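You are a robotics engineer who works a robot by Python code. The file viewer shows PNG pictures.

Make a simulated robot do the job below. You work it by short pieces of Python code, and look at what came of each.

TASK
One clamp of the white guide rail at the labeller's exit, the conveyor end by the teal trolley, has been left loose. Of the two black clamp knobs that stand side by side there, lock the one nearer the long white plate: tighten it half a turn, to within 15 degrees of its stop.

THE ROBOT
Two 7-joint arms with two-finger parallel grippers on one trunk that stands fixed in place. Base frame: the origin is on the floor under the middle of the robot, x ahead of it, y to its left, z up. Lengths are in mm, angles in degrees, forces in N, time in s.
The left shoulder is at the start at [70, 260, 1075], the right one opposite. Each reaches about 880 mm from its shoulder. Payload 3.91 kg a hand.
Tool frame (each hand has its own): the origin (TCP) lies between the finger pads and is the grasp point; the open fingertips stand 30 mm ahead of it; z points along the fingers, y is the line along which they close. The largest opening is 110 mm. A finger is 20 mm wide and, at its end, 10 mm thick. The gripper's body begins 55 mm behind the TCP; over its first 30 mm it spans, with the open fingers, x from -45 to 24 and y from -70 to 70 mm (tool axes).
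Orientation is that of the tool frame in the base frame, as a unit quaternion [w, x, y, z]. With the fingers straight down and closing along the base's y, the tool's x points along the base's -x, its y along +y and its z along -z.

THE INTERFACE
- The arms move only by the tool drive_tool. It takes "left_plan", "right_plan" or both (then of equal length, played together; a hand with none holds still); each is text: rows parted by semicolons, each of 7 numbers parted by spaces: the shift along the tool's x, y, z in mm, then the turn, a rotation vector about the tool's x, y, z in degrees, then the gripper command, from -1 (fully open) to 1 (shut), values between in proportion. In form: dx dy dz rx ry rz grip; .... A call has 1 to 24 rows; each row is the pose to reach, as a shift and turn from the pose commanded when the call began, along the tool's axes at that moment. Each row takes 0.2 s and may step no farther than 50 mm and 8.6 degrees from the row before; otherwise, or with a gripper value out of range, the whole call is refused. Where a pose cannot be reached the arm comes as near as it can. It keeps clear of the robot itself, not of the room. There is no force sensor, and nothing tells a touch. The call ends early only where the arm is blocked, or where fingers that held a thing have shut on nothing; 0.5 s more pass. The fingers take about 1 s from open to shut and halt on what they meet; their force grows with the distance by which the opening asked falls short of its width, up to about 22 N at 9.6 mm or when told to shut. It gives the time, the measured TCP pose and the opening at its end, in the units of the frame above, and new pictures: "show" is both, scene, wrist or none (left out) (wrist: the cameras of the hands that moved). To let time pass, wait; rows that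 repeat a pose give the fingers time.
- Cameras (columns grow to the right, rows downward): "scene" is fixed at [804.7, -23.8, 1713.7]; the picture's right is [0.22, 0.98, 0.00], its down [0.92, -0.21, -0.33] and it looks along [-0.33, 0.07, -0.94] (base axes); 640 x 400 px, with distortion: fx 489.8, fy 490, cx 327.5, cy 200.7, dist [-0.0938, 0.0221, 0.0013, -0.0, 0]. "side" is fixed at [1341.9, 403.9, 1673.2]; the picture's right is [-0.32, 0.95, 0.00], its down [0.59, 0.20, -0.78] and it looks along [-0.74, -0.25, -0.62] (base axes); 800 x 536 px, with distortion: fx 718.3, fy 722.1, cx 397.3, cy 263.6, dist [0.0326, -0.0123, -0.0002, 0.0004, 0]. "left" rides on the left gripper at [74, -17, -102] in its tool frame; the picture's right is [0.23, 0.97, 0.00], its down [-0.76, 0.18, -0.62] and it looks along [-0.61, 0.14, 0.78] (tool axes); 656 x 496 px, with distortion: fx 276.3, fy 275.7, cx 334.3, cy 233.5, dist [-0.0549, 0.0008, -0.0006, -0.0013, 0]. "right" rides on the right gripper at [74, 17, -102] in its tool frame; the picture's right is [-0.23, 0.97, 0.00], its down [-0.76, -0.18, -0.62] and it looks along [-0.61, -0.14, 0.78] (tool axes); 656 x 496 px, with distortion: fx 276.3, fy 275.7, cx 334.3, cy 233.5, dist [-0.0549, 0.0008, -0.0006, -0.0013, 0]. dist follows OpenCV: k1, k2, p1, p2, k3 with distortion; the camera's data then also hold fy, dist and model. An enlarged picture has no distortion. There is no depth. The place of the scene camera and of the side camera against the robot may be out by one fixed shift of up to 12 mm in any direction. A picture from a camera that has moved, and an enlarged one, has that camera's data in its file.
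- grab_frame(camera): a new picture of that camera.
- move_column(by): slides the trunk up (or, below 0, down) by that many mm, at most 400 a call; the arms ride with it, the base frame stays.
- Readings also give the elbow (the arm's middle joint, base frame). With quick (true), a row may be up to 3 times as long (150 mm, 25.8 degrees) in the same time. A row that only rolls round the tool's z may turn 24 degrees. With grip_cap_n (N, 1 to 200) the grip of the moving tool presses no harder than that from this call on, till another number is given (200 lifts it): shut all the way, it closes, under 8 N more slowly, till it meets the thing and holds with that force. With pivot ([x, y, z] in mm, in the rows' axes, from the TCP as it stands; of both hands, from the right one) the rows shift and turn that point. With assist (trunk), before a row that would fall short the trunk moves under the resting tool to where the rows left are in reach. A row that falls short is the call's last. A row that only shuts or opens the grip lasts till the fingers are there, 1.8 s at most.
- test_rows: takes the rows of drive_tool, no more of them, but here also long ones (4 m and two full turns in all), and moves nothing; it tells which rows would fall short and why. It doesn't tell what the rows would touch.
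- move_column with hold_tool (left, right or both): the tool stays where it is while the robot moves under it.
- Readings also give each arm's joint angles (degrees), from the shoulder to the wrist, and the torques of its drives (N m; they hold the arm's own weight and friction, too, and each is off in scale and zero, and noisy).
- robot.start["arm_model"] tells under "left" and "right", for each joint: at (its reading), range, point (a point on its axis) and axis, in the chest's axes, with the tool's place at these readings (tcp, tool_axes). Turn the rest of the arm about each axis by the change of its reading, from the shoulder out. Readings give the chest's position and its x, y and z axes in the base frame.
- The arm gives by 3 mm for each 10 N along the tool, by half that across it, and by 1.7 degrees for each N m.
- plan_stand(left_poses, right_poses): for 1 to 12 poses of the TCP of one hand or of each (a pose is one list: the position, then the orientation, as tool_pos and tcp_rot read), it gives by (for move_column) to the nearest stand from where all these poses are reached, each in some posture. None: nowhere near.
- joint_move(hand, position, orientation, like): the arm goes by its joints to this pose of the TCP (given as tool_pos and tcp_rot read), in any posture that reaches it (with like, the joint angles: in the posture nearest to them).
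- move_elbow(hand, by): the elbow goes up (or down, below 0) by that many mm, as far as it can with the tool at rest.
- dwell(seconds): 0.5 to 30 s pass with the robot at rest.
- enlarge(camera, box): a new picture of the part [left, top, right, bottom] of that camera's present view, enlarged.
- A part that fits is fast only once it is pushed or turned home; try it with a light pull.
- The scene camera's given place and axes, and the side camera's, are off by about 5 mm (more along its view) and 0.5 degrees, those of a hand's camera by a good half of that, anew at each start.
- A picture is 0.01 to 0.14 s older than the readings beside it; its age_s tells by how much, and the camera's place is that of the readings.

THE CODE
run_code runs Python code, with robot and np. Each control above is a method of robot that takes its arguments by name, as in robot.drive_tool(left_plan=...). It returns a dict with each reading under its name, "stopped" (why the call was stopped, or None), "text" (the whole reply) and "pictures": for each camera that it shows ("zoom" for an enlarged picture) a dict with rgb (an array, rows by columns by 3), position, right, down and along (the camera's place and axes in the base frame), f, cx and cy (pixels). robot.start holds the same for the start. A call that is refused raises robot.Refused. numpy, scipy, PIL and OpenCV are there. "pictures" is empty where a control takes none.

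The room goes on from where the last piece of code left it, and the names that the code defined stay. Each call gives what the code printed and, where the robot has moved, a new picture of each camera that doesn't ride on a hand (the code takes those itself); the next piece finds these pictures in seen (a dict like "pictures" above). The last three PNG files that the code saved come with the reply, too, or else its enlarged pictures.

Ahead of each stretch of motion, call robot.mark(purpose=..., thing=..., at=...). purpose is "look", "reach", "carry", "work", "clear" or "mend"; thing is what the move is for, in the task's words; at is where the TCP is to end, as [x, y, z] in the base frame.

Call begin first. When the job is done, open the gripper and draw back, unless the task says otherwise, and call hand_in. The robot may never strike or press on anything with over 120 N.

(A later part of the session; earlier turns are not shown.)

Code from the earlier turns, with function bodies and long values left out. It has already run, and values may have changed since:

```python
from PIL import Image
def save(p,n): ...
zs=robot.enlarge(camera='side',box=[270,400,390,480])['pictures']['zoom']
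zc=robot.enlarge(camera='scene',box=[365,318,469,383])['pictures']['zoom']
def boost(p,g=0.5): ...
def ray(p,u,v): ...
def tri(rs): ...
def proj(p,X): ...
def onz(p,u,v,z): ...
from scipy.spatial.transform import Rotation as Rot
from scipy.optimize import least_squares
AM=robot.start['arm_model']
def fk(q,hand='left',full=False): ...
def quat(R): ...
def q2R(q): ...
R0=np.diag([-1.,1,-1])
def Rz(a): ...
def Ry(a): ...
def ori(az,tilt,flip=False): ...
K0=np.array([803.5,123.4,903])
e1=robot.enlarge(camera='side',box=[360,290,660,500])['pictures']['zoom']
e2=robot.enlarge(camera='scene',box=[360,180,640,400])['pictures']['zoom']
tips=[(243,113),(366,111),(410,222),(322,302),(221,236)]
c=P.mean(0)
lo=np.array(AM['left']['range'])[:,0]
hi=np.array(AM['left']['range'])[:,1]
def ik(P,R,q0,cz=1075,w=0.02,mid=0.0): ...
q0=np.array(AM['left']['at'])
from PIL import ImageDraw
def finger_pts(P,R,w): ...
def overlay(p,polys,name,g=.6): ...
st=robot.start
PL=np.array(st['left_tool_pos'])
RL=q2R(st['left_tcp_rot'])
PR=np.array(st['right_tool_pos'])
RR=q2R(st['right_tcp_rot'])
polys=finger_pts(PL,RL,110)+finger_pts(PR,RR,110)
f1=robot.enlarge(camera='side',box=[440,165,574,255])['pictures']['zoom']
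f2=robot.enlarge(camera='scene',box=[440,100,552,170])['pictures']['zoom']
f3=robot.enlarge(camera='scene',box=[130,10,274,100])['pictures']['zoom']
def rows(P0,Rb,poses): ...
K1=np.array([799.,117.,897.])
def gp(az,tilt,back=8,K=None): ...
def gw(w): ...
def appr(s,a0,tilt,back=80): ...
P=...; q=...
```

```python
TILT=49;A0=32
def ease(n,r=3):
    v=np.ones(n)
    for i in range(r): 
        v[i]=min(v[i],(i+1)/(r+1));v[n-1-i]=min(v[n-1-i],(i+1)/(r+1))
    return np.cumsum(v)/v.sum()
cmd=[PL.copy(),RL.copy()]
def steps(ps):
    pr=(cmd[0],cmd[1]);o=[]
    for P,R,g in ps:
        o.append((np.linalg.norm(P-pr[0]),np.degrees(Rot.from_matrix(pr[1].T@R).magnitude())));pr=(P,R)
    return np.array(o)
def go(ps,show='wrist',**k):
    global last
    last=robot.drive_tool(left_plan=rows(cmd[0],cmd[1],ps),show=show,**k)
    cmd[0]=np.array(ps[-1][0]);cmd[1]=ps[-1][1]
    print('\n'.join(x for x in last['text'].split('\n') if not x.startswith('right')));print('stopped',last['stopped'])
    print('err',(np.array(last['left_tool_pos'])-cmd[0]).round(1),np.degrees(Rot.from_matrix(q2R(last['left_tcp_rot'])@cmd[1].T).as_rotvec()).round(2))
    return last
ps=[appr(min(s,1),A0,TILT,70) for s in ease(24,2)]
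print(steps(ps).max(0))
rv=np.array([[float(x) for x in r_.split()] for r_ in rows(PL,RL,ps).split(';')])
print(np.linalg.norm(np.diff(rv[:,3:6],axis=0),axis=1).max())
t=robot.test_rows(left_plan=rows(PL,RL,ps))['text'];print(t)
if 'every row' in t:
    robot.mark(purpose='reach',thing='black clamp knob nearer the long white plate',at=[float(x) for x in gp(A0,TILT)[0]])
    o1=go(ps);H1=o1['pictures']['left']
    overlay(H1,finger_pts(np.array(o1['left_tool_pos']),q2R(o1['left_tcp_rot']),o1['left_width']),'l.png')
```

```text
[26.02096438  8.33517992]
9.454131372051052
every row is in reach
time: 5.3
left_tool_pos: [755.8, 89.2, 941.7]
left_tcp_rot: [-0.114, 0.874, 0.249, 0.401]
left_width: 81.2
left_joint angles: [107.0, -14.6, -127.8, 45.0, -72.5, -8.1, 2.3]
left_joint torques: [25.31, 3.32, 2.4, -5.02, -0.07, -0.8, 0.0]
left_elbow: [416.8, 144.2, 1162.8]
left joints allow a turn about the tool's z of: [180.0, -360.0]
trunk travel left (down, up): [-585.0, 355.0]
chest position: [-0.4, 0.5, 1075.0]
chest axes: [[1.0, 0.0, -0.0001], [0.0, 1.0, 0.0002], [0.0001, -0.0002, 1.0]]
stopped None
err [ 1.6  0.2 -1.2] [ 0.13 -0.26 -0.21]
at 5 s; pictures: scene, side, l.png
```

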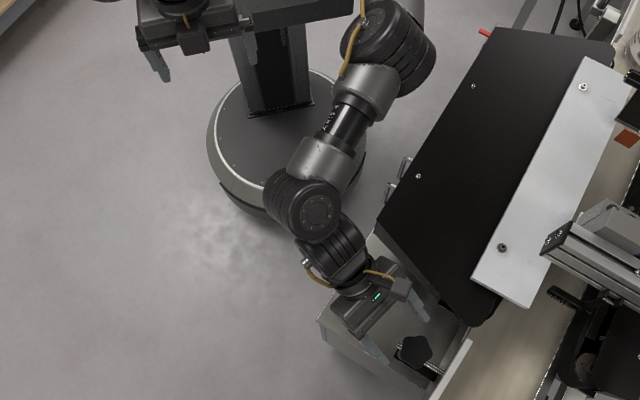

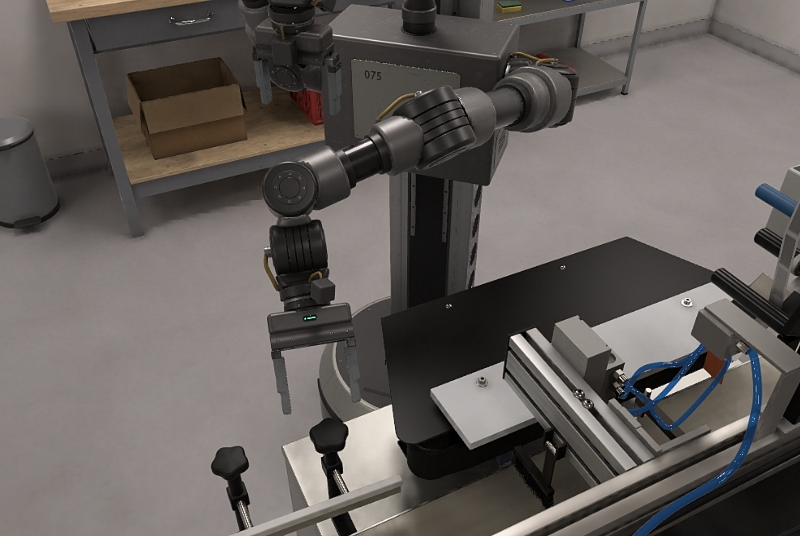

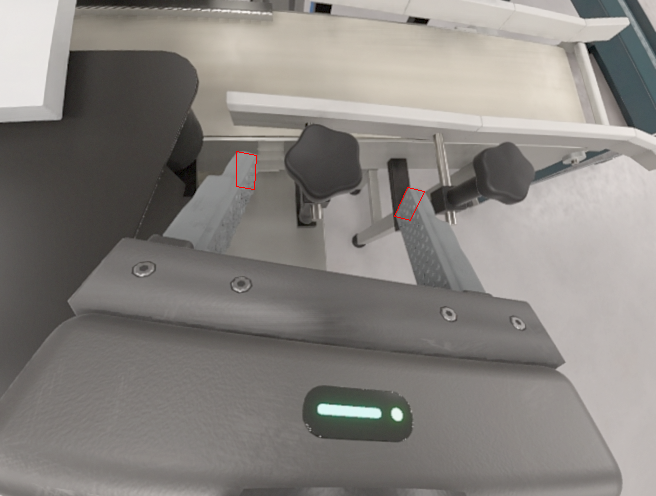

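```python
P1=np.array(o1['left_tool_pos']);R1=q2R(o1['left_tcp_rot'])
g1=robot.enlarge(camera='left',box=[205,80,455,269])['pictures']['zoom']
g2=robot.enlarge(camera='side',box=[235,365,407,480])['pictures']['zoom']
g3=robot.enlarge(camera='scene',box=[335,290,479,380])['pictures']['zoom']
def ring(C,r,z): return np.array([[C[0]+r*np.cos(a),C[1]+r*np.sin(a),z] for a in np.linspace(0,2*np.pi,40)])
pl=finger_pts(P1,R1,81.2)+[ring(K1,27,905)]
for g,n in ((g1,'z1.png'),(g2,'z2.png'),(g3,'z3.png')): overlay(g,pl,n);print(g['rgb'].shape,g['f'],g['position'])
```

```text
(502, 656, 3) 704.1 [ 722.1   86.6 1063.7]
(538, 800, 3) 3346.5 [1341.9  403.9 1673.2]
(397, 640, 3) 2083.6 [ 804.7  -23.8 1713.7]
at 5 s; pictures: z1.png, z2.png, z3.png
```

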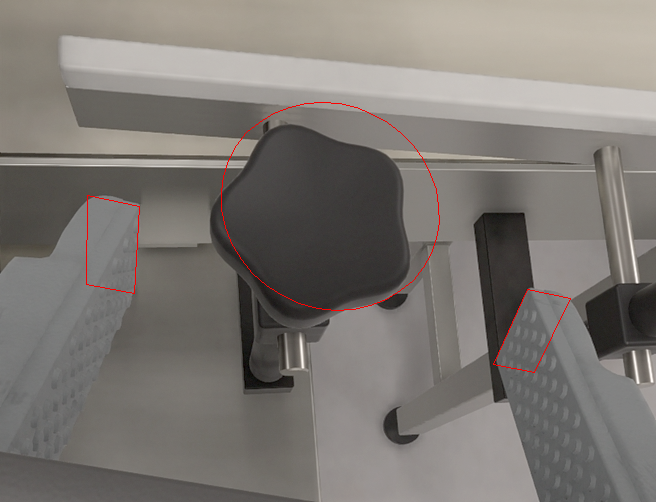

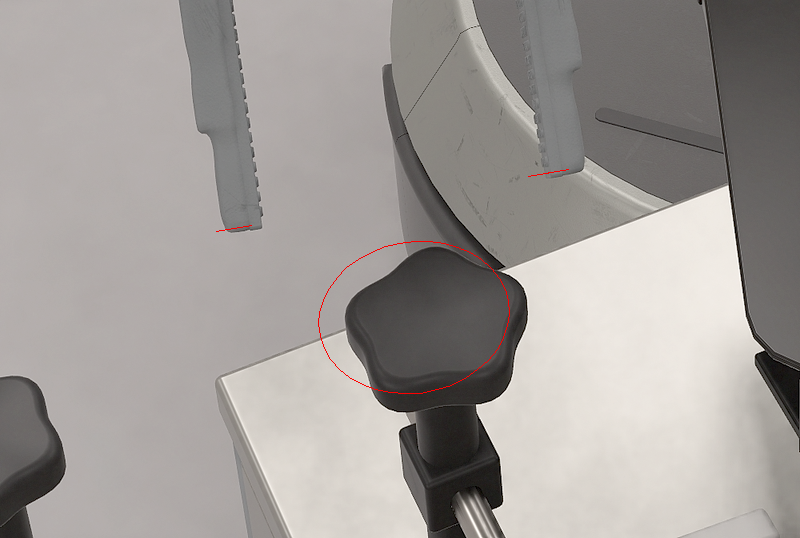

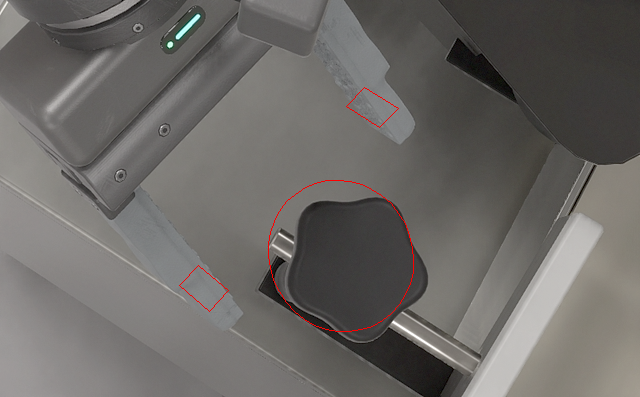

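```python
print('top',tri([ray(g1,318,215+2),ray(g2,435-13.5,313),ray(g3,358-16.5,265-19)]))
print('top fixed only',tri([ray(g2,435-13.5,313),ray(g3,358-16.5,265-19)]))
print('top hand+side',tri([ray(g1,318,215+2),ray(g2,435-13.5,313)]))
for z in (895,900,905):
    P=np.array([onz(g1,u,v+2,z) for u,v in [(285,125),(391,156),(405,285),(295,327),(211,222)]]);c=P.mean(0)
    print(z,c.round(1),np.linalg.norm(P-c,axis=1).round(1),(np.degrees(np.arctan2(P[:,1]-c[1],P[:,0]-c[0]))%72).round(1))
print('rail end',tri([ray(g1,62,38),ray(g3,603-16.5,225-19)]))
def knob(C,ang,z,r0=25.1,a=2.0): 
    t=np.linspace(0,2*np.pi,100);r=r0+a*np.cos(5*(t-np.radians(ang)))
    return np.stack([C[0]+r*np.cos(t),C[1]+r*np.sin(t),np.full(100,z)],1)
def sh(g,du,dv): h=dict(g);h['cx']=g['cx']+du;h['cy']=g['cy']+dv;return h
T,_=tri([ray(g1,318,215+2),ray(g2,435-13.5,313),ray(g3,358-16.5,265-19)])
pl=[knob(T,61.8,T[2]-3),knob(T,61.8,T[2]-15)]
overlay(sh(g1,0,-2),pl,'z1.png');overlay(sh(g2,13.5,0),pl,'z2.png');overlay(sh(g3,16.5,19),pl,'z3.png')
```

```text
top (array([795.53363687, 118.05068941, 902.23439694]), [np.float64(0.49092505672717024), np.float64(0.4546151839885464), np.float64(0.6380884213694353)])
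top fixed only (array([796.09189625, 118.16402383, 903.33815595]), [np.float64(0.2542630505517829), np.float64(0.25426305055172077)])
top hand+side (array([795.22115289, 117.7408594 , 902.01891305]), [np.float64(0.277019543767119), np.float64(0.27701954376716603)])
895 [797. 118. 895.] [27.7 28.  27.6 29.  27.3] [59.4 68.4 59.7 64.7 63.1]
900 [794.8 117.1 900. ] [26.8 27.1 26.7 28.1 26.5] [59.4 68.4 59.7 64.7 63.1]
905 [792.6 116.2 905. ] [26.  26.3 25.9 27.2 25.7] [59.4 68.4 59.7 64.7 63.1]
rail end (array([803.44144079, 224.86067027, 854.5978979 ]), [np.float64(1.730856899956293), np.float64(1.7308568999564298)])
at 5 s; pictures: z1.png, z2.png, z3.png
```

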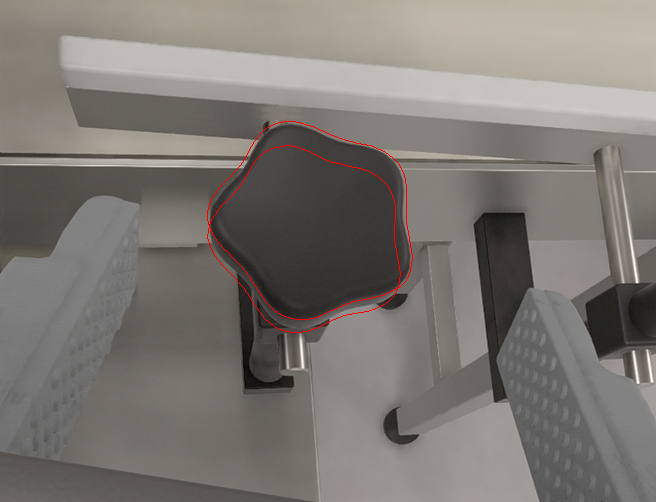

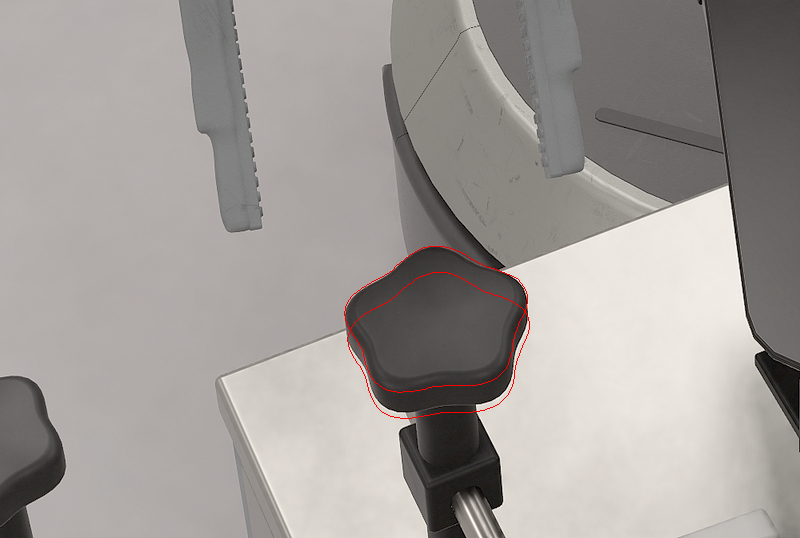

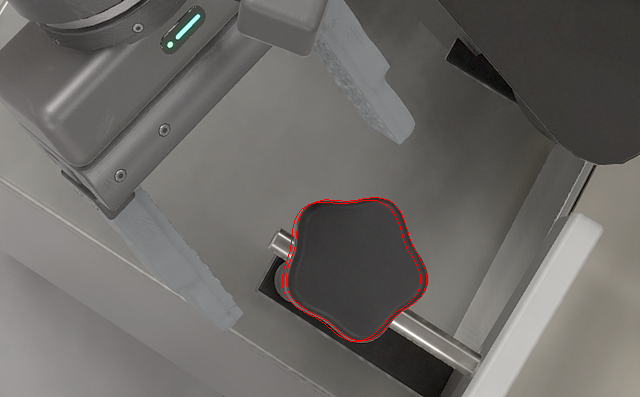

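```python
g4=robot.enlarge(camera='left',box=[0,30,290,250])['pictures']['zoom']
e1c=sh(e1,13.5*e1['f']/g2['f'],0);e2c=sh(e2,16.5*e2['f']/g3['f'],19*e2['f']/g3['f'])
g2c=sh(g2,13.5,0);g3c=sh(g3,16.5,19)
for z in (895,900,905,910):
    print(z,'hand',[onz(H1,u,v,z)[:2].round(1) for u,v in [(137,236),(170,160),(197,92)]],'scene',[onz(e2c,u,v,z)[:2].round(1) for u,v in [(128,72),(275,246)]],'side',[onz(g2c,u,v,z)[:2].round(1) for u,v in [(704,0),(745,320)]])
    for pts in ([onz(H1,u,v,z) for u,v in [(137,236),(197,92)]],[onz(e2c,u,v,z) for u,v in [(128,72),(275,246)]],[onz(g2c,u,v,z) for u,v in [(704,0),(745,320)]]):
        d=pts[1]-pts[0];d/=np.linalg.norm(d);print('   dist',round(float(np.cross(d,pts[0]-np.array([795.6,118,z]))[2]),1),end='')
    print()
print('white corner',tri([ray(H1,44,106),ray(e1c,196,255),ray(e2c,292,171)]))
print('extrusion',tri([ray(e1c,398,114),ray(e2c,447,110)]),tri([ray(e1c,467,91),ray(e2c,472,72)]))
K1=np.array([795.6,118,895.])
overlay(g4,[np.array([onz(e2c,u,v,903) for u,v in [(128,72),(275,246),(297,257),(320,245)]])],'z1.png')
for tilt,back in ((38,16),(40,16),(42,16),(44,16)):
  for a0,a1 in ((30,-60),(33,-57)):
    ps=[(*gp(a0,tilt,40),-0.4),(*gp(a0,tilt,back),-0.4)]+[(*gp(a,tilt,back),-0.4) for a in np.linspace(a0,a1,11)[1:]]+[(*gp(a,tilt,back),-0.4) for a in np.linspace(a1,a0,11)[1:]]
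    P,R=gp(a1,tilt,back)
    q=np.array(o1['left_joint angles']);qa,e=ik(*gp(a0,tilt,back),q);q=qa
    for a in np.linspace(a0,a1,6): q,e_=ik(*gp(a,tilt,back),q)
    print(tilt,a0,robot.test_rows(left_plan=rows(cmd[0],cmd[1],ps))['text'],(P+R@np.array([-45,0,-55])).round(),qa.round(),round(e,1),q.round(),(fk(q,full=True)[2][4:6]+[0,0,1075]).round().tolist())
```

```text
895 hand [array([686.3, 167.2]), array([730.9, 187.6]), array([774.7, 210.5])] scene [array([567.1, 111.7]), array([766.2, 204.4])] side [array([649.1, 147. ]), array([763.9, 200.4])]
   dist 92.2   dist 90.7   dist 88.1
900 hand [array([687.4, 164.8]), array([730.6, 184.7]), array([773.1, 206.8])] scene [array([568.5, 110.8]), array([766.5, 203. ])] side [array([653.6, 148.6]), array([767.6, 201.7])]
   dist 89.6   dist 89.3   dist 87.7
905 hand [array([688.5, 162.4]), array([730.4, 181.7]), array([771.6, 203.1])] scene [array([570., 110.]), array([766.7, 201.6])] side [array([658. , 150.3]), array([771.4, 203.1])]
   dist 87.0   dist 88.0   dist 87.3
910 hand [array([689.5, 160. ]), array([730.1, 178.7]), array([770. , 199.5])] scene [array([571.4, 109.2]), array([766.9, 200.2])] side [array([662.5, 151.9]), array([775.1, 204.4])]
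   dist 84.4   dist 86.6   dist 86.9
white corner (array([706.39033036, 230.87623361, 930.79987557]), [np.float64(1.4119355184044937), np.float64(0.7535656257766634), np.float64(0.6875949438766261)])
extrusion (array([ 702.46938279,  325.82241092, 1060.63177081]), [np.float64(0.301725127343677), np.float64(0.3017251273436099)]) (array([ 678.22464589,  354.80452072, 1063.51394699]), [np.float64(0.8984784426458183), np.float64(0.8984784426457081)])
38 30 every row is in reach [756. 187. 923.] [ 101.  -18. -147.   25.  -61.   21.   -6.] 0.1 [ 104.    8. -146.   43.   -2.   46.  -66.] [[663.0, 246.0, 1086.0], [732.0, 227.0, 1057.0]]
38 33 every row is in reach [752. 184. 923.] [  98.  -20. -147.   18.  -64.   21.   -8.] 4.1 [ 105.    9. -144.   46.   -6.   42.  -66.] [[659.0, 242.0, 1090.0], [727.0, 224.0, 1057.0]]
40 30 every row is in reach [756. 187. 920.] [ 101.  -17. -140.   26.  -64.   13.   -9.] 0.0 [ 104.   10. -142.   44.   -5.   44.  -70.] [[661.0, 251.0, 1084.0], [730.0, 232.0, 1053.0]]
40 33 every row is in reach [752. 185. 920.] [  98.  -21. -147.   17.  -65.   19.   -8.] 1.8 [ 105.   10. -144.   48.   -3.   40.  -65.] [[656.0, 249.0, 1085.0], [724.0, 228.0, 1053.0]]
42 30 every row is in reach [755. 188. 918.] [ 101.  -16. -135.   28.  -65.    6.   -9.] 0.0 [ 103.   11. -139.   46.   -6.   42.  -72.] [[659.0, 256.0, 1080.0], [727.0, 237.0, 1048.0]]
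42 33 every row is in reach [752. 186. 918.] [  99.  -20. -147.   22.  -64.   17.   -4.] 0.1 [ 105.   11. -145.   49.    1.   38.  -63.] [[654.0, 257.0, 1079.0], [721.0, 233.0, 1048.0]]
44 30 every row is in reach [755. 189. 915.] [ 101.  -15. -133.   32.  -66.    1.   -8.] 0.0 [ 103.   13. -138.   47.   -5.   40.  -72.] [[657.0, 263.0, 1075.0], [724.0, 241.0, 1043.0]]
44 33 every row is in reach [751. 187. 915.] [  99.  -19. -141.   24.  -66.    9.   -6.] 0.0 [ 105.   12. -142.   51.   -1.   36.  -66.] [[652.0, 262.0, 1075.0], [718.0, 237.0, 1043.0]]
at 5 s; pictures: scene, side, z1.png
```

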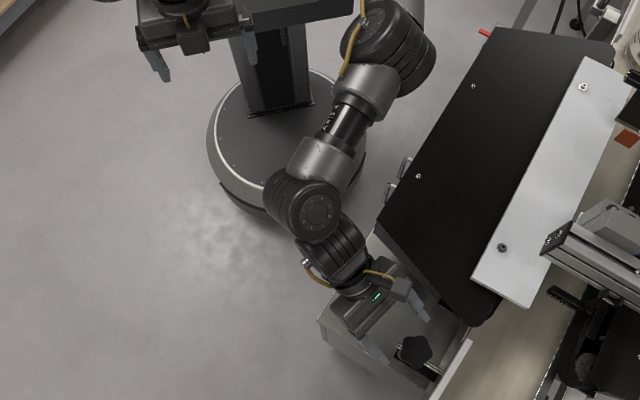

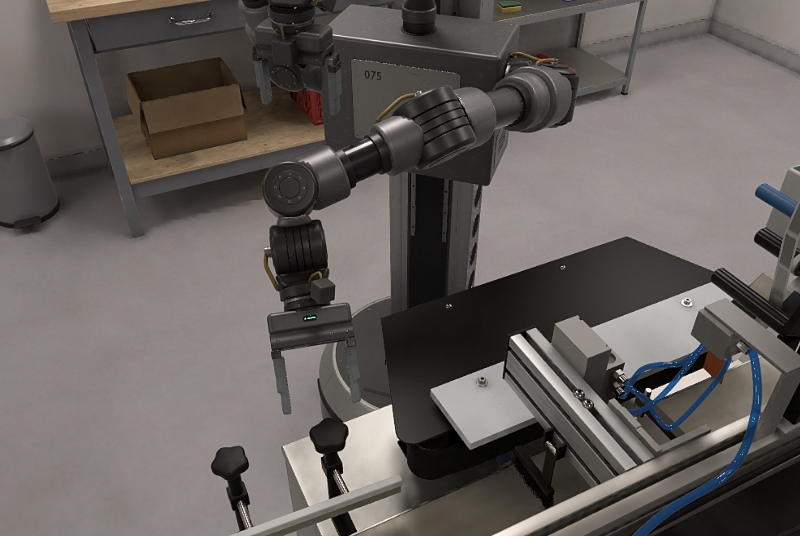

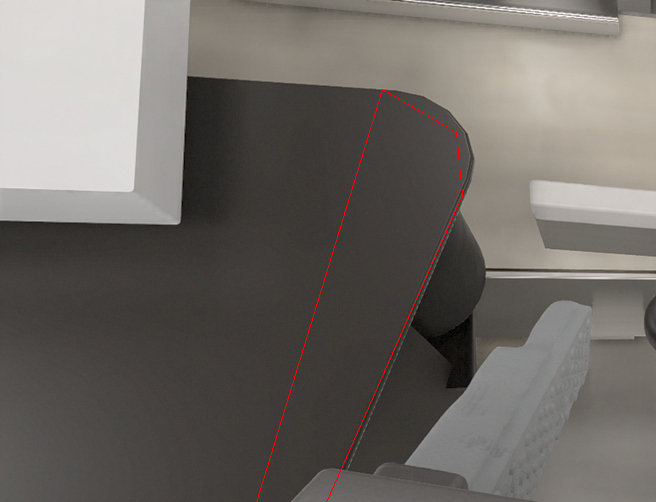

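```python
from scipy.spatial.transform import Slerp
TILT=43;BACK=15;A0=31
OFF=np.array([-1.0,0,0.5])
def G(az,back=None):
    P,R=gp(az,TILT,BACK if back is None else back);return P+OFF,R
def lin(P,R,g0,g1_,n,r=2):
    sl=Slerp([0,1],Rot.from_matrix([cmd[1],R]))
    return [(cmd[0]+(P-cmd[0])*min(s,1),sl(min(s,1)).as_matrix(),g0+(g1_-g0)*min(s,1)) for s in ease(n,r)]
ps=lin(*G(A0),gw(80),gw(72),6)
o2=go(ps)
def look(ang,C=None):
    C=K1 if C is None else C
    h=robot.enlarge(camera='left',box=[205,110,455,299])['pictures']['zoom']
    s=robot.enlarge(camera='side',box=[235,365,407,480])['pictures']['zoom']
    c=robot.enlarge(camera='scene',box=[335,290,479,380])['pictures']['zoom']
    pl=[knob(C,ang,899)]
    overlay(sh(h,0,-2),pl,'z1.png');overlay(sh(s,13.5,0),pl,'z2.png');overlay(sh(c,16.5,19),pl,'z3.png')
    return h,s,c
v2=look(62)
```

```text
time: 7.2
left_tool_pos: [787.0, 112.4, 906.0]
left_tcp_rot: [-0.098, 0.896, 0.248, 0.354]
left_width: 71.0
left_joint angles: [98.8, -15.9, -127.6, 24.2, -68.0, -1.7, -14.1]
left_joint torques: [25.9, 1.08, 0.9, -5.02, 0.29, -0.7, -0.05]
left_elbow: [425.9, 129.1, 1112.9]
left joints allow a turn about the tool's z of: [170.0, -360.0]
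trunk travel left (down, up): [-585.0, 355.0]
chest position: [-0.3, 0.3, 1075.4]
chest axes: [[1.0, 0.0, -0.0002], [0.0, 1.0, 0.0004], [0.0002, -0.0004, 1.0]]
stopped None
err [ 1.2 -0.3 -0.5] [ 0.06 -0.1  -0.06]
at 7 s; pictures: scene, side, z1.png, z2.png, z3.png
```

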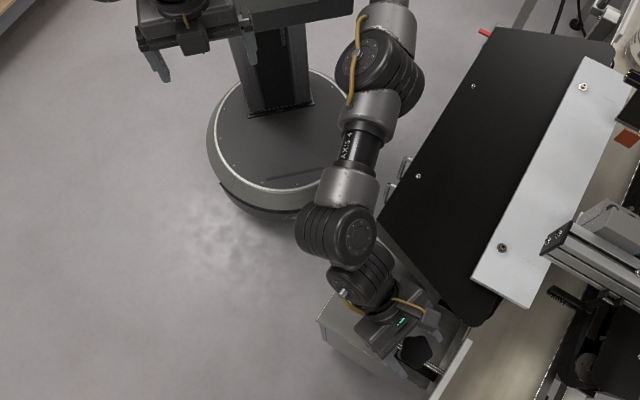

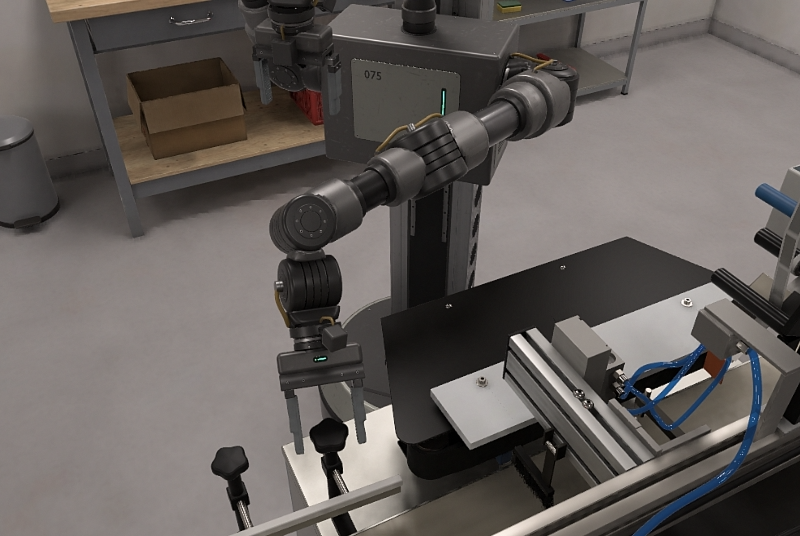

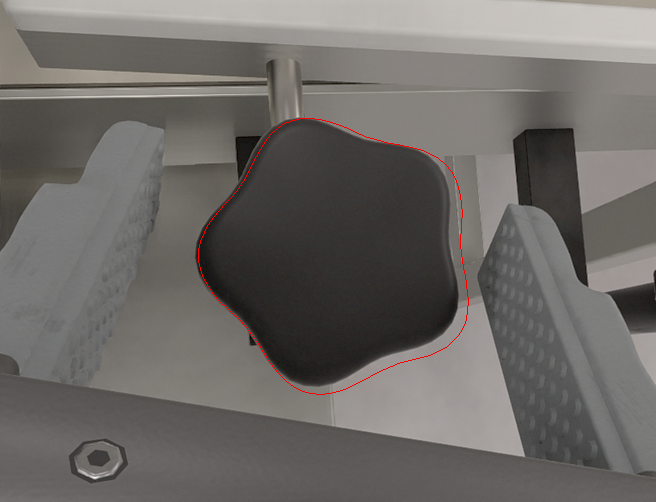

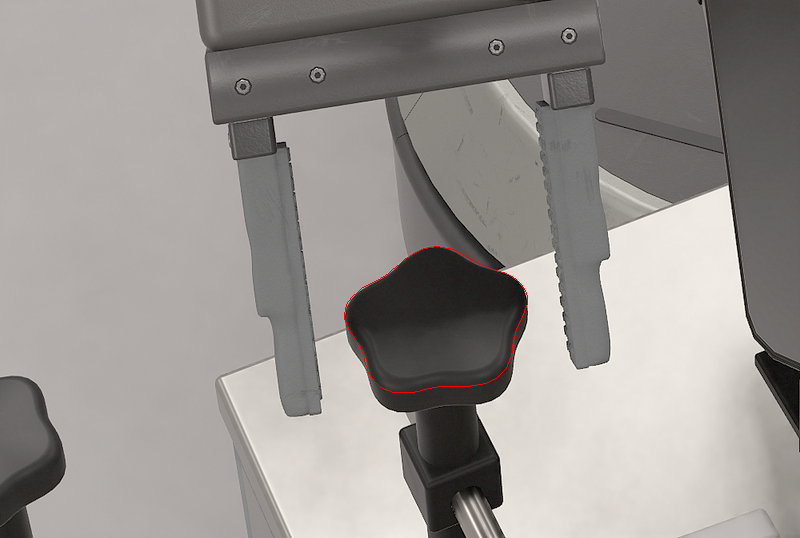

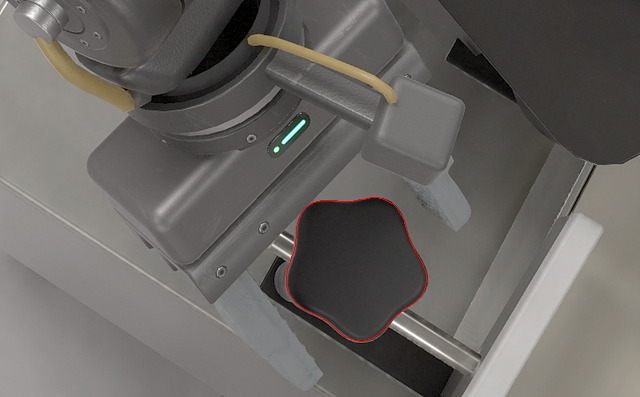

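```python
o3=go([(cmd[0],cmd[1],1.0)])
v3=look(62)
```

```text
time: 8.4
left_tool_pos: [788.1, 111.9, 905.1]
left_tcp_rot: [-0.097, 0.897, 0.247, 0.354]
left_width: 51.0
left_joint angles: [98.9, -15.8, -127.4, 24.5, -67.9, -1.9, -14.0]
left_joint torques: [26.68, 1.43, 1.05, -5.4, -0.31, -0.69, 0.02]
left_elbow: [425.9, 129.1, 1112.9]
left joints allow a turn about the tool's z of: [170.0, -360.0]
trunk travel left (down, up): [-585.0, 355.0]
chest position: [1.5, -0.3, 1075.3]
chest axes: [[1.0, -0.0001, -0.0007], [0.0001, 1.0, 0.0002], [0.0007, -0.0002, 1.0]]
stopped None
err [ 2.3 -0.8 -1.4] [-0.01 -0.08 -0.23]
at 8 s; pictures: scene, side, z1.png, z2.png, z3.png
```

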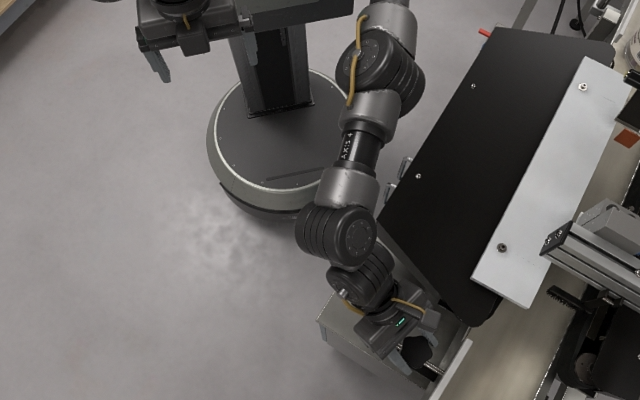

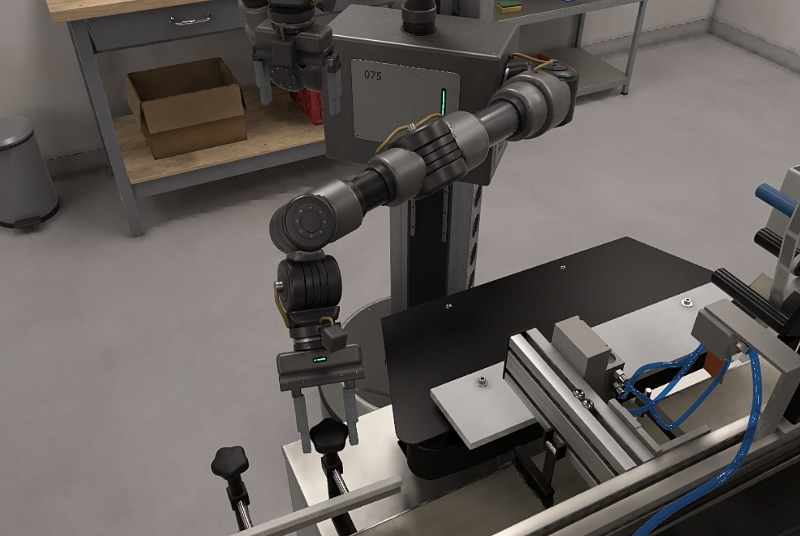

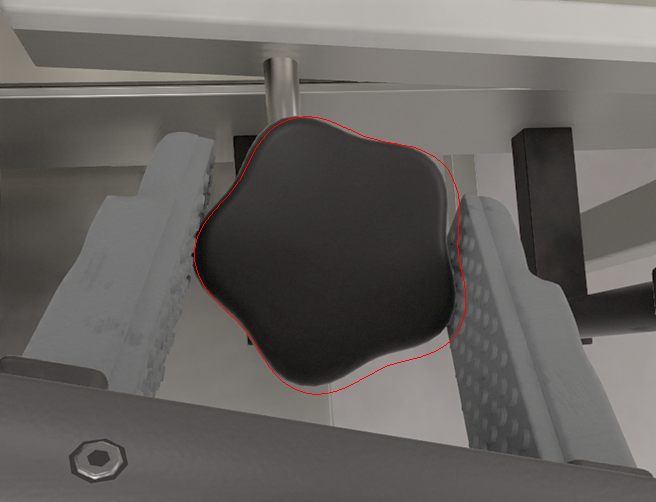

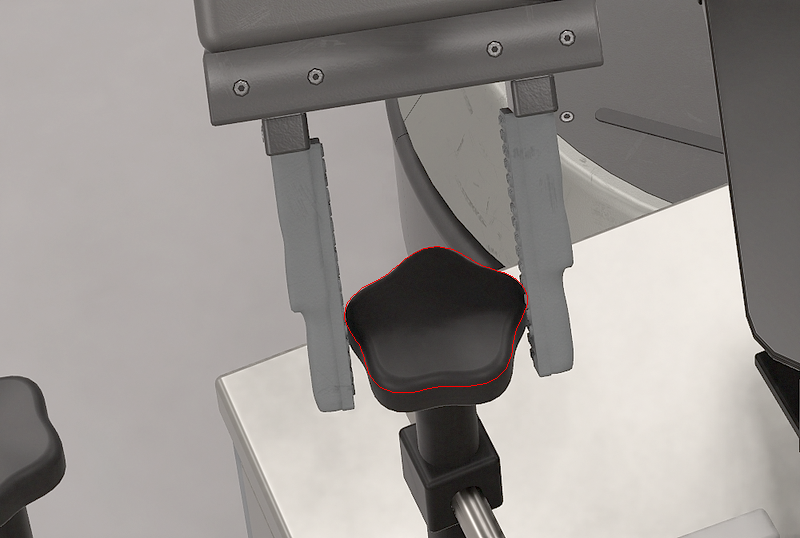

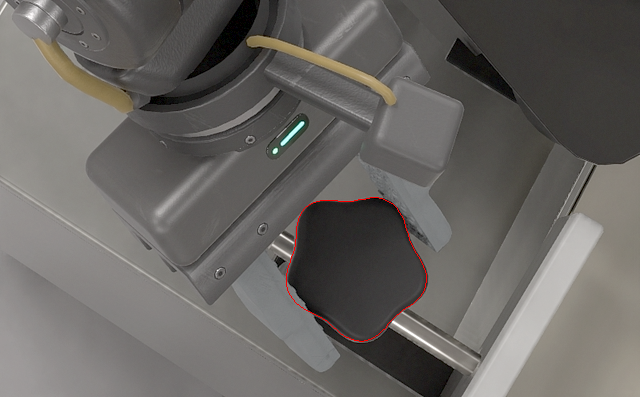

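```python
def arc(a0,a1,g,n,r=2): return [(*G(a0+(a1-a0)*s),g) for s in ease(n,r)]
robot.mark(purpose='work',thing='black clamp knob nearer the long white plate',at=[float(x) for x in G(-60)[0]])
o4=go(arc(31,-24,1.0,13))
v4=look(62-55)
```

```text
time: 11.3
left_tool_pos: [786.9, 119.5, 905.9]
left_tcp_rot: [0.074, 0.91, -0.195, 0.359]
left_width: 51.0
left_joint angles: [106.3, 13.5, -124.6, 65.9, -31.2, 1.8, -51.7]
left_joint torques: [26.65, 2.12, 5.84, -5.31, 1.05, -0.65, 0.05]
left_elbow: [434.5, 321.0, 1162.7]
left joints allow a turn about the tool's z of: [130.0, -360.0]
trunk travel left (down, up): [-585.0, 355.0]
chest position: [1.2, -0.2, 1075.3]
chest axes: [[1.0, -0.0003, -0.0005], [0.0003, 1.0, 0.0002], [0.0005, -0.0002, 1.0]]
stopped None
err [ 1.6 -2.7 -0.6] [ 0.28 -0.12 -0.07]
at 11 s; pictures: scene, side, z1.png, z2.png, z3.png
```

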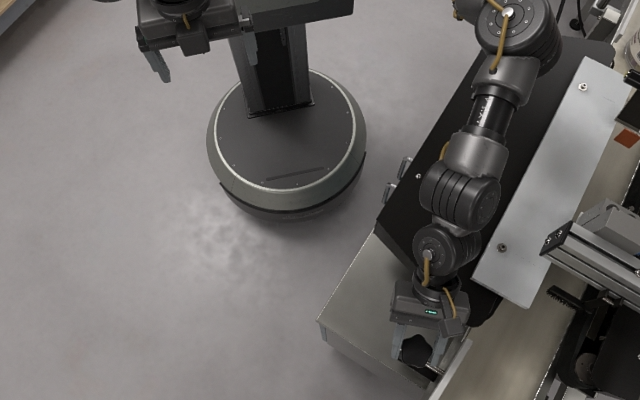

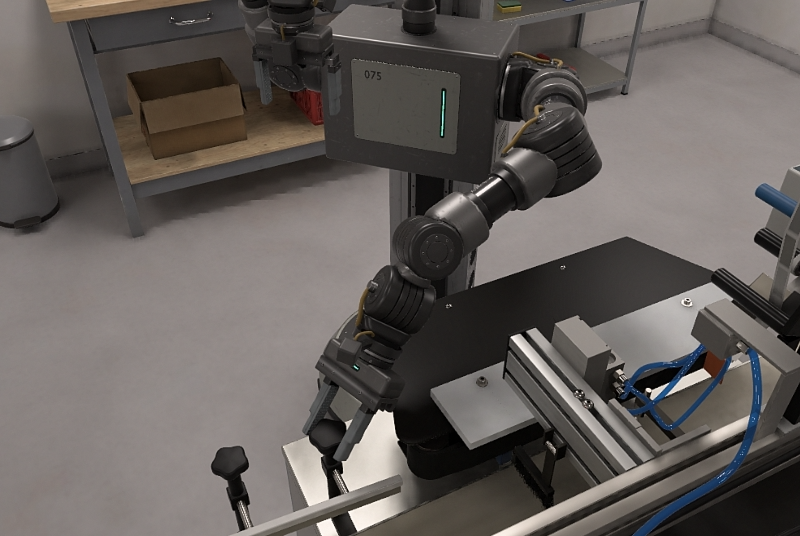

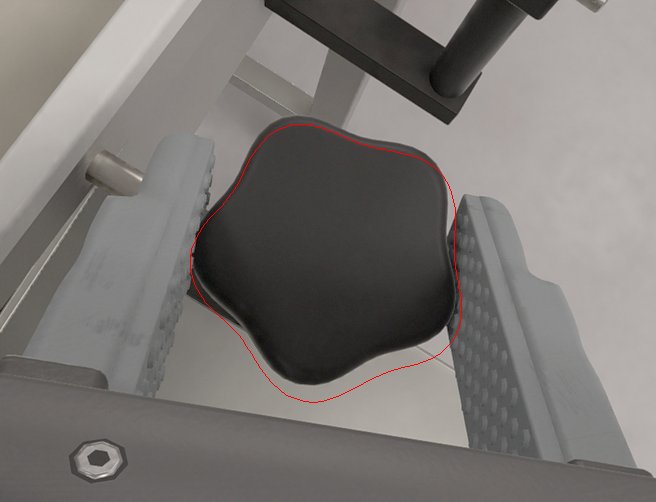

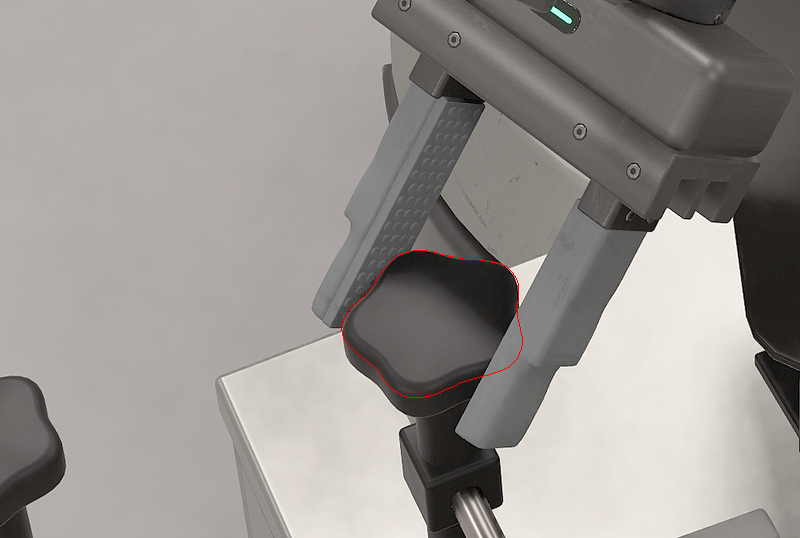

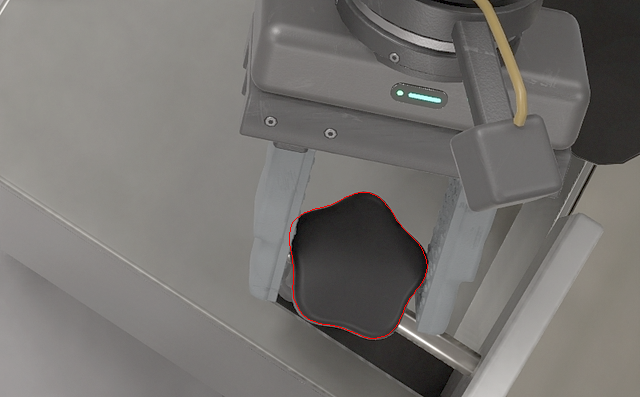

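```python
q=np.array(o4['left_joint angles']);print((fk(q,full=True)[2][3:6]+[0,0,1075]).round())
E=np.array([702.5,325.8,1060.]);dm=[]
for q3 in (-110,-125,-140):
    qq=q.copy();qq[2]=q3
    for a in (-24,-36,-48,-60): qq,e=ik(*G(a),qq)
    pts=fk(qq,full=True)[2]+[0,0,1075];dd=np.linalg.norm(pts[4:6]-E,axis=1);dm.append(dd.min())
    print(qq.round(),pts[3:6].round().tolist(),dd.round())
w=robot.enlarge(camera='scene',box=[380,130,620,280])['pictures']['zoom']
pts0=fk(q,full=True)[2]+[0,0,1075]
wc=sh(w,16.5*w['f']/g3['f'],19*w['f']/g3['f'])
overlay(wc,[ring(pts0[4],55,pts0[4][2]),ring(pts0[5],45,pts0[5][2]),ring(pts[4],55,pts[4][2]),ring(pts[5],45,pts[5][2]),ring(E,2,E[2])],'z1.png')
```

```text
[[ 434.  324. 1163.]
 [ 617.  193. 1099.]
 [ 667.  173. 1043.]]
[ 101.   13. -126.   45.  -21.   40.  -85.] [[441.0, 321.0, 1128.0], [660.0, 252.0, 1086.0], [725.0, 238.0, 1045.0]] [89. 91.]
[ 102.   13. -131.   46.  -14.   40.  -80.] [[440.0, 321.0, 1133.0], [659.0, 254.0, 1082.0], [725.0, 238.0, 1045.0]] [87. 91.]
[ 103.   12. -136.   47.   -8.   41.  -74.] [[440.0, 319.0, 1138.0], [658.0, 258.0, 1079.0], [725.0, 238.0, 1045.0]] [84. 91.]
at 11 s; pictures: z1.png
```

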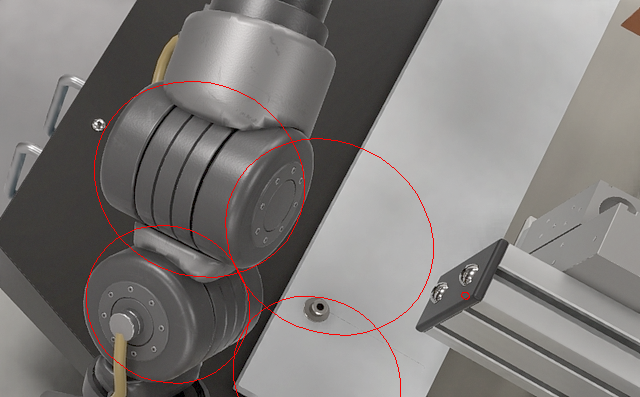

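```python
ps=[(P+np.array([-0.3,-2.0,0])*s,R,g) for (P,R,g),s in zip(arc(-24,-60,1.0,9),ease(9,2))]
o5=go(ps)
v5=look(62-91)
```

```text
time: 13.4
left_tool_pos: [791.8, 124.3, 904.6]
left_tcp_rot: [0.18, 0.806, -0.465, 0.318]
left_width: 51.0
left_joint angles: [101.4, 13.0, -127.6, 45.9, -18.6, 39.3, -83.2]
left_joint torques: [27.17, 0.27, 4.82, -5.44, 1.23, 0.27, -0.15]
left_elbow: [443.2, 321.3, 1129.9]
left joints allow a turn about the tool's z of: [110.0, -300.0]
trunk travel left (down, up): [-585.0, 355.0]
chest position: [2.0, -0.6, 1074.8]
chest axes: [[1.0, 0.0001, -0.0013], [-0.0001, 1.0, 0.0005], [0.0013, -0.0005, 1.0]]
stopped None
err [ 2.6 -0.6 -1.9] [ 0.27 -0.22  0.16]
at 13 s; pictures: scene, side, z1.png, z2.png, z3.png
```

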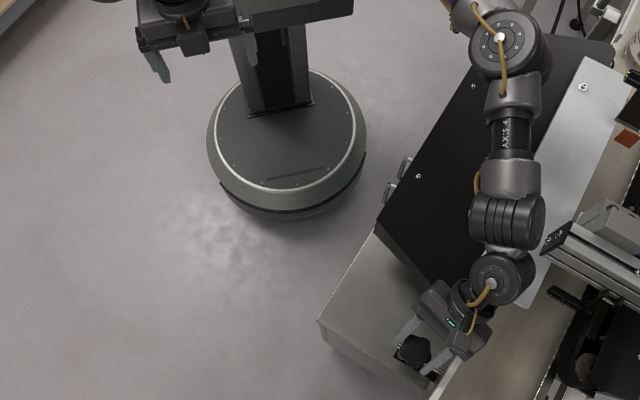

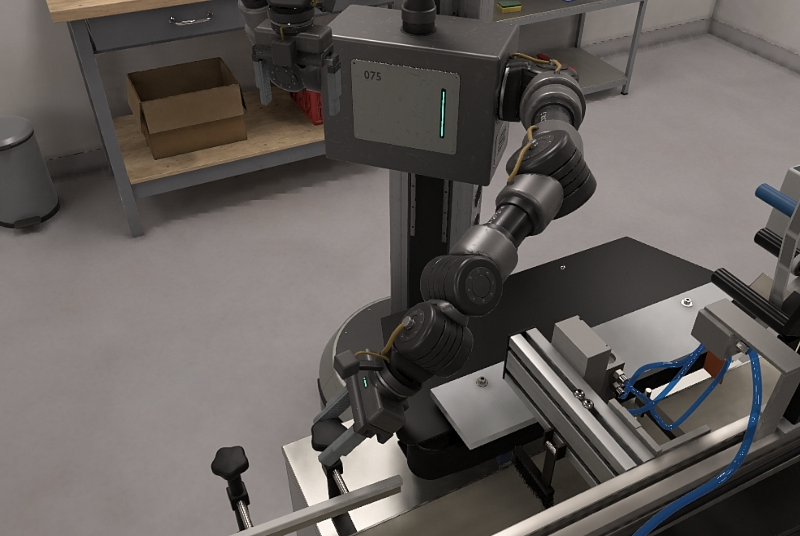

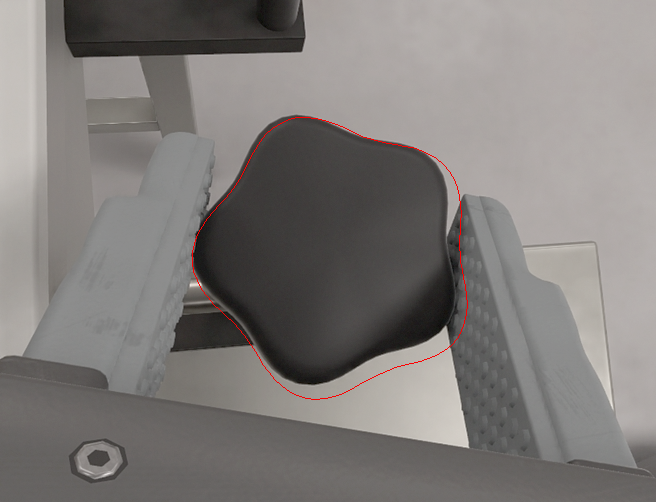

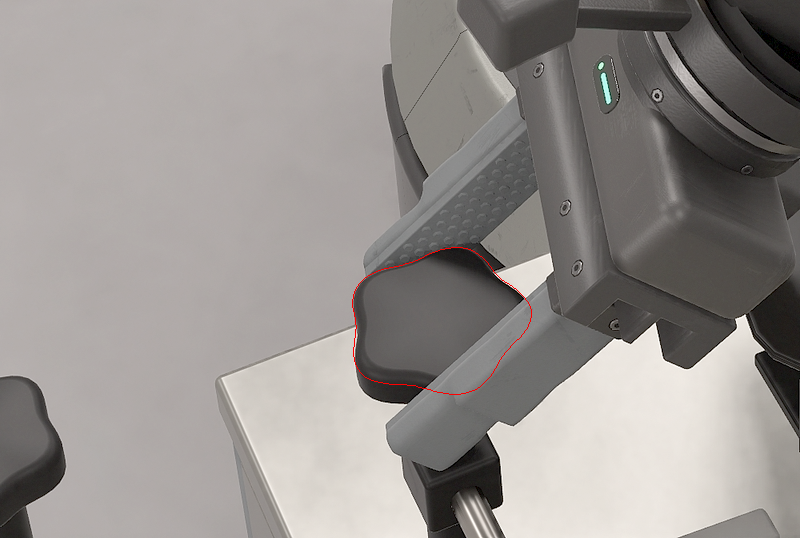

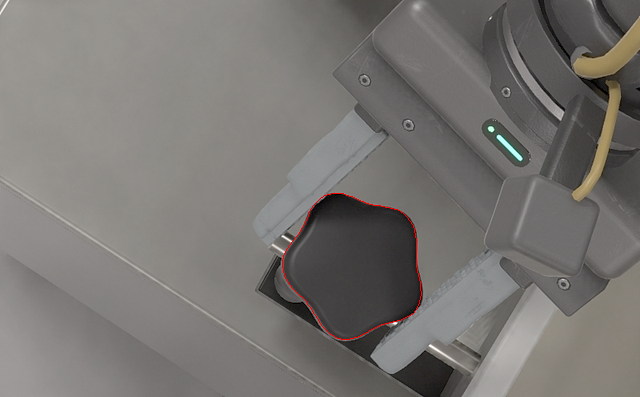

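```python
KV=K1.copy()
K1=np.array([795.8,117.2,895.]);OFF=np.array([-1.3,0,0.7])
def G2(az,lat=1.0):
    P,R=G(az);return P-1.5*lat*R[:,1],R
ps=[(cmd[0],cmd[1],gw(72))]
d0=cmd[0]-G(-60)[0]
for s in ease(13,2):
    P,R=G2(-60+88*s,s);ps.append((P+d0*(1-s),R,gw(72)))
print(steps(ps).max(0))
robot.mark(purpose='reach',thing='black clamp knob nearer the long white plate (new grip for the second quarter turn)',at=[float(x) for x in ps[-1][0]])
o6=go(ps)
v6=look(62-91,KV)
```

```text
[1.2087459 8.       ]
time: 17.1
left_tool_pos: [785.8, 112.7, 906.9]
left_tcp_rot: [-0.09, 0.903, 0.226, 0.354]
left_width: 71.7
left_joint angles: [99.2, -11.8, -117.9, 29.8, -68.8, -10.5, -18.1]
left_joint torques: [25.36, 1.28, 1.91, -4.1, 0.4, -0.8, -0.07]
left_elbow: [431.7, 151.4, 1118.4]
left joints allow a turn about the tool's z of: [170.0, -360.0]
trunk travel left (down, up): [-585.0, 355.0]
chest position: [-0.3, -0.9, 1074.5]
chest axes: [[1.0, 0.0, -0.0002], [0.0, 1.0, 0.0004], [0.0002, -0.0004, 1.0]]
stopped None
err [ 1.  -1.   0.2] [0.06 0.2  0.16]
at 17 s; pictures: scene, side, z1.png, z2.png, z3.png
```

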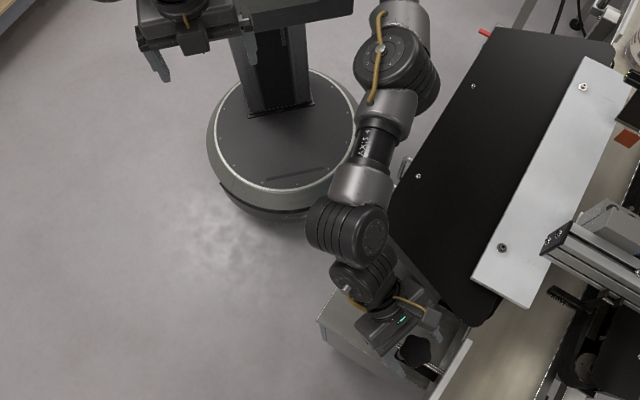

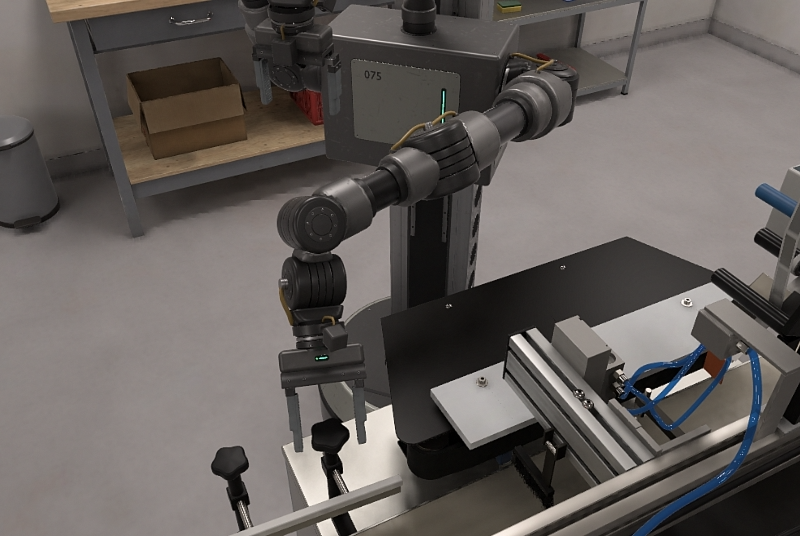

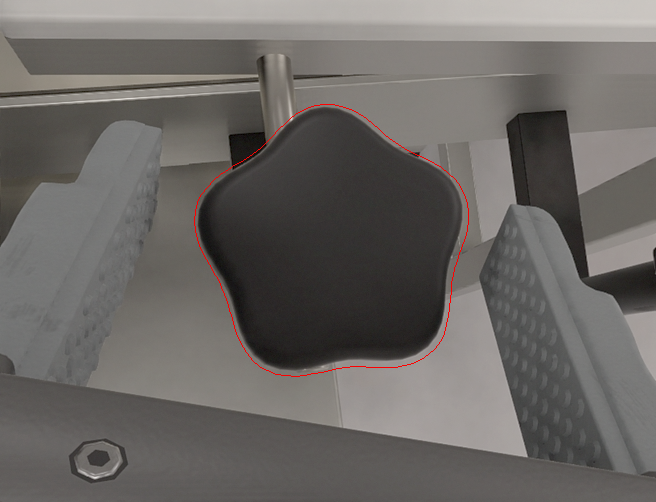

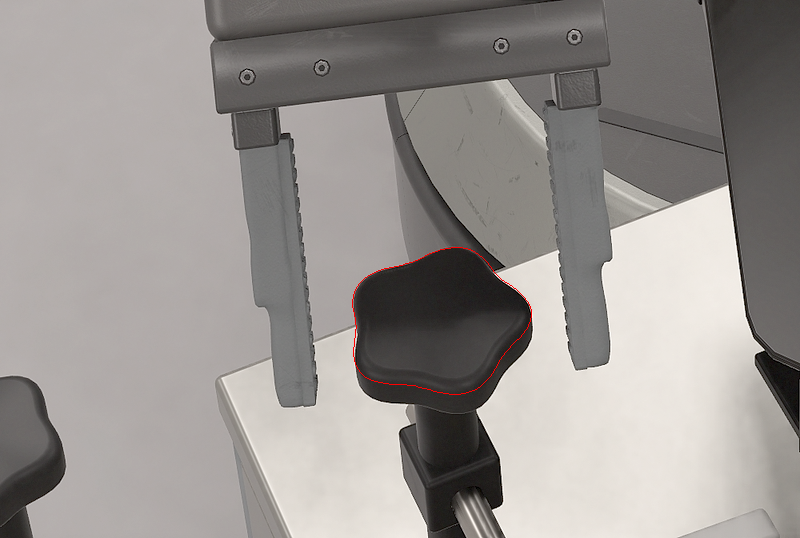

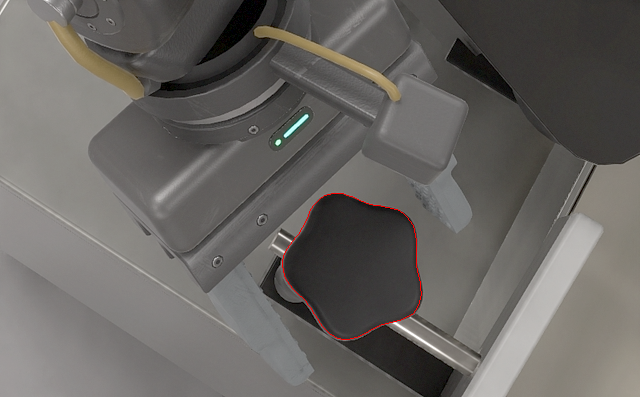

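```python
from scipy.ndimage import map_coordinates,gaussian_filter
def fit(p,ang0,C=KV,z=899):
    g=gaussian_filter(np.sqrt(p['rgb'].astype(float).mean(2)),0.8);pts=[]
    rs=np.arange(19,32,0.1)
    for t in np.radians(np.arange(0,360,2.)):
        Q=np.stack([C[0]+rs*np.cos(t),C[1]+rs*np.sin(t),np.full(len(rs),z)],1);uv=proj(p,Q)
        v=map_coordinates(g,[uv[:,1],uv[:,0]],order=1);d=np.gradient(v)
        e=25.1+2*np.cos(5*(t-np.radians(ang0)));d[np.abs(rs-e)>2]=0
        i=d.argmax()
        if d[i]>0.08: pts.append(Q[i,:2])
    pts=np.array(pts)
    def f(x):
        d=pts-x[:2];return np.hypot(*d.T)-x[2]-x[3]*np.cos(5*(np.arctan2(d[:,1],d[:,0])-np.radians(x[4])))
    s=least_squares(f,[C[0],C[1],25,2,ang0],loss='cauchy',f_scale=0.2)
    return s.x.round(2),len(pts)
print('start',fit(sh(v2[2],16.5,19),62),fit(v2[0],62));print('now',fit(sh(v6[2],16.5,19),-29),fit(v6[0],-29))
ps=[(cmd[0],cmd[1],1.0)]+[(*G2(28-77*s),1.0) for s in ease(17,2)]
print(robot.test_rows(left_plan=rows(cmd[0],cmd[1],ps+[(*G2(a),1.0) for a in (-55,-60,-65)]))['text'])
robot.mark(purpose='work',thing='black clamp knob nearer the long white plate',at=[float(x) for x in G2(-61)[0]])
o7=go(ps)
v7=look(62-168,KV);print('now',fit(sh(v7[2],16.5,19),62-168),fit(v7[0],62-168))
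```

```text
start (array([795.51, 118.24,  25.05,   2.09,  62.88]), 180) (array([795.6 , 119.76,  24.3 ,   2.05,  62.9 ]), 145)
now (array([795.5 , 118.25,  25.06,   2.16, -28.54]), 180) (array([796.03, 118.74,  24.1 ,   2.05, -28.29]), 180)
every row is in reach
time: 21.5
left_tool_pos: [788.2, 124.4, 906.2]
left_tcp_rot: [0.149, 0.849, -0.383, 0.331]
left_width: 51.1
left_joint angles: [102.7, 15.4, -123.2, 54.6, -24.3, 25.1, -76.7]
left_joint torques: [28.13, 1.91, 5.79, -7.5, 1.69, -1.02, -0.06]
left_elbow: [435.6, 337.3, 1140.8]
left joints allow a turn about the tool's z of: [110.0, -360.0]
trunk travel left (down, up): [-585.0, 355.0]
chest position: [-1.0, -0.8, 1075.1]
chest axes: [[1.0, -0.0001, 0.0005], [0.0001, 1.0, 0.0007], [-0.0005, -0.0007, 1.0]]
stopped None
err [-0.7 -1.5 -0.5] [0.33 0.25 0.45]
now (array([ 795.37,  118.15,   25.08,    2.13, -105.25]), 180) (array([ 797.92,  116.26,   24.39,    1.97, -105.11]), 131)
at 22 s; pictures: scene, side, z1.png, z2.png, z3.png
```

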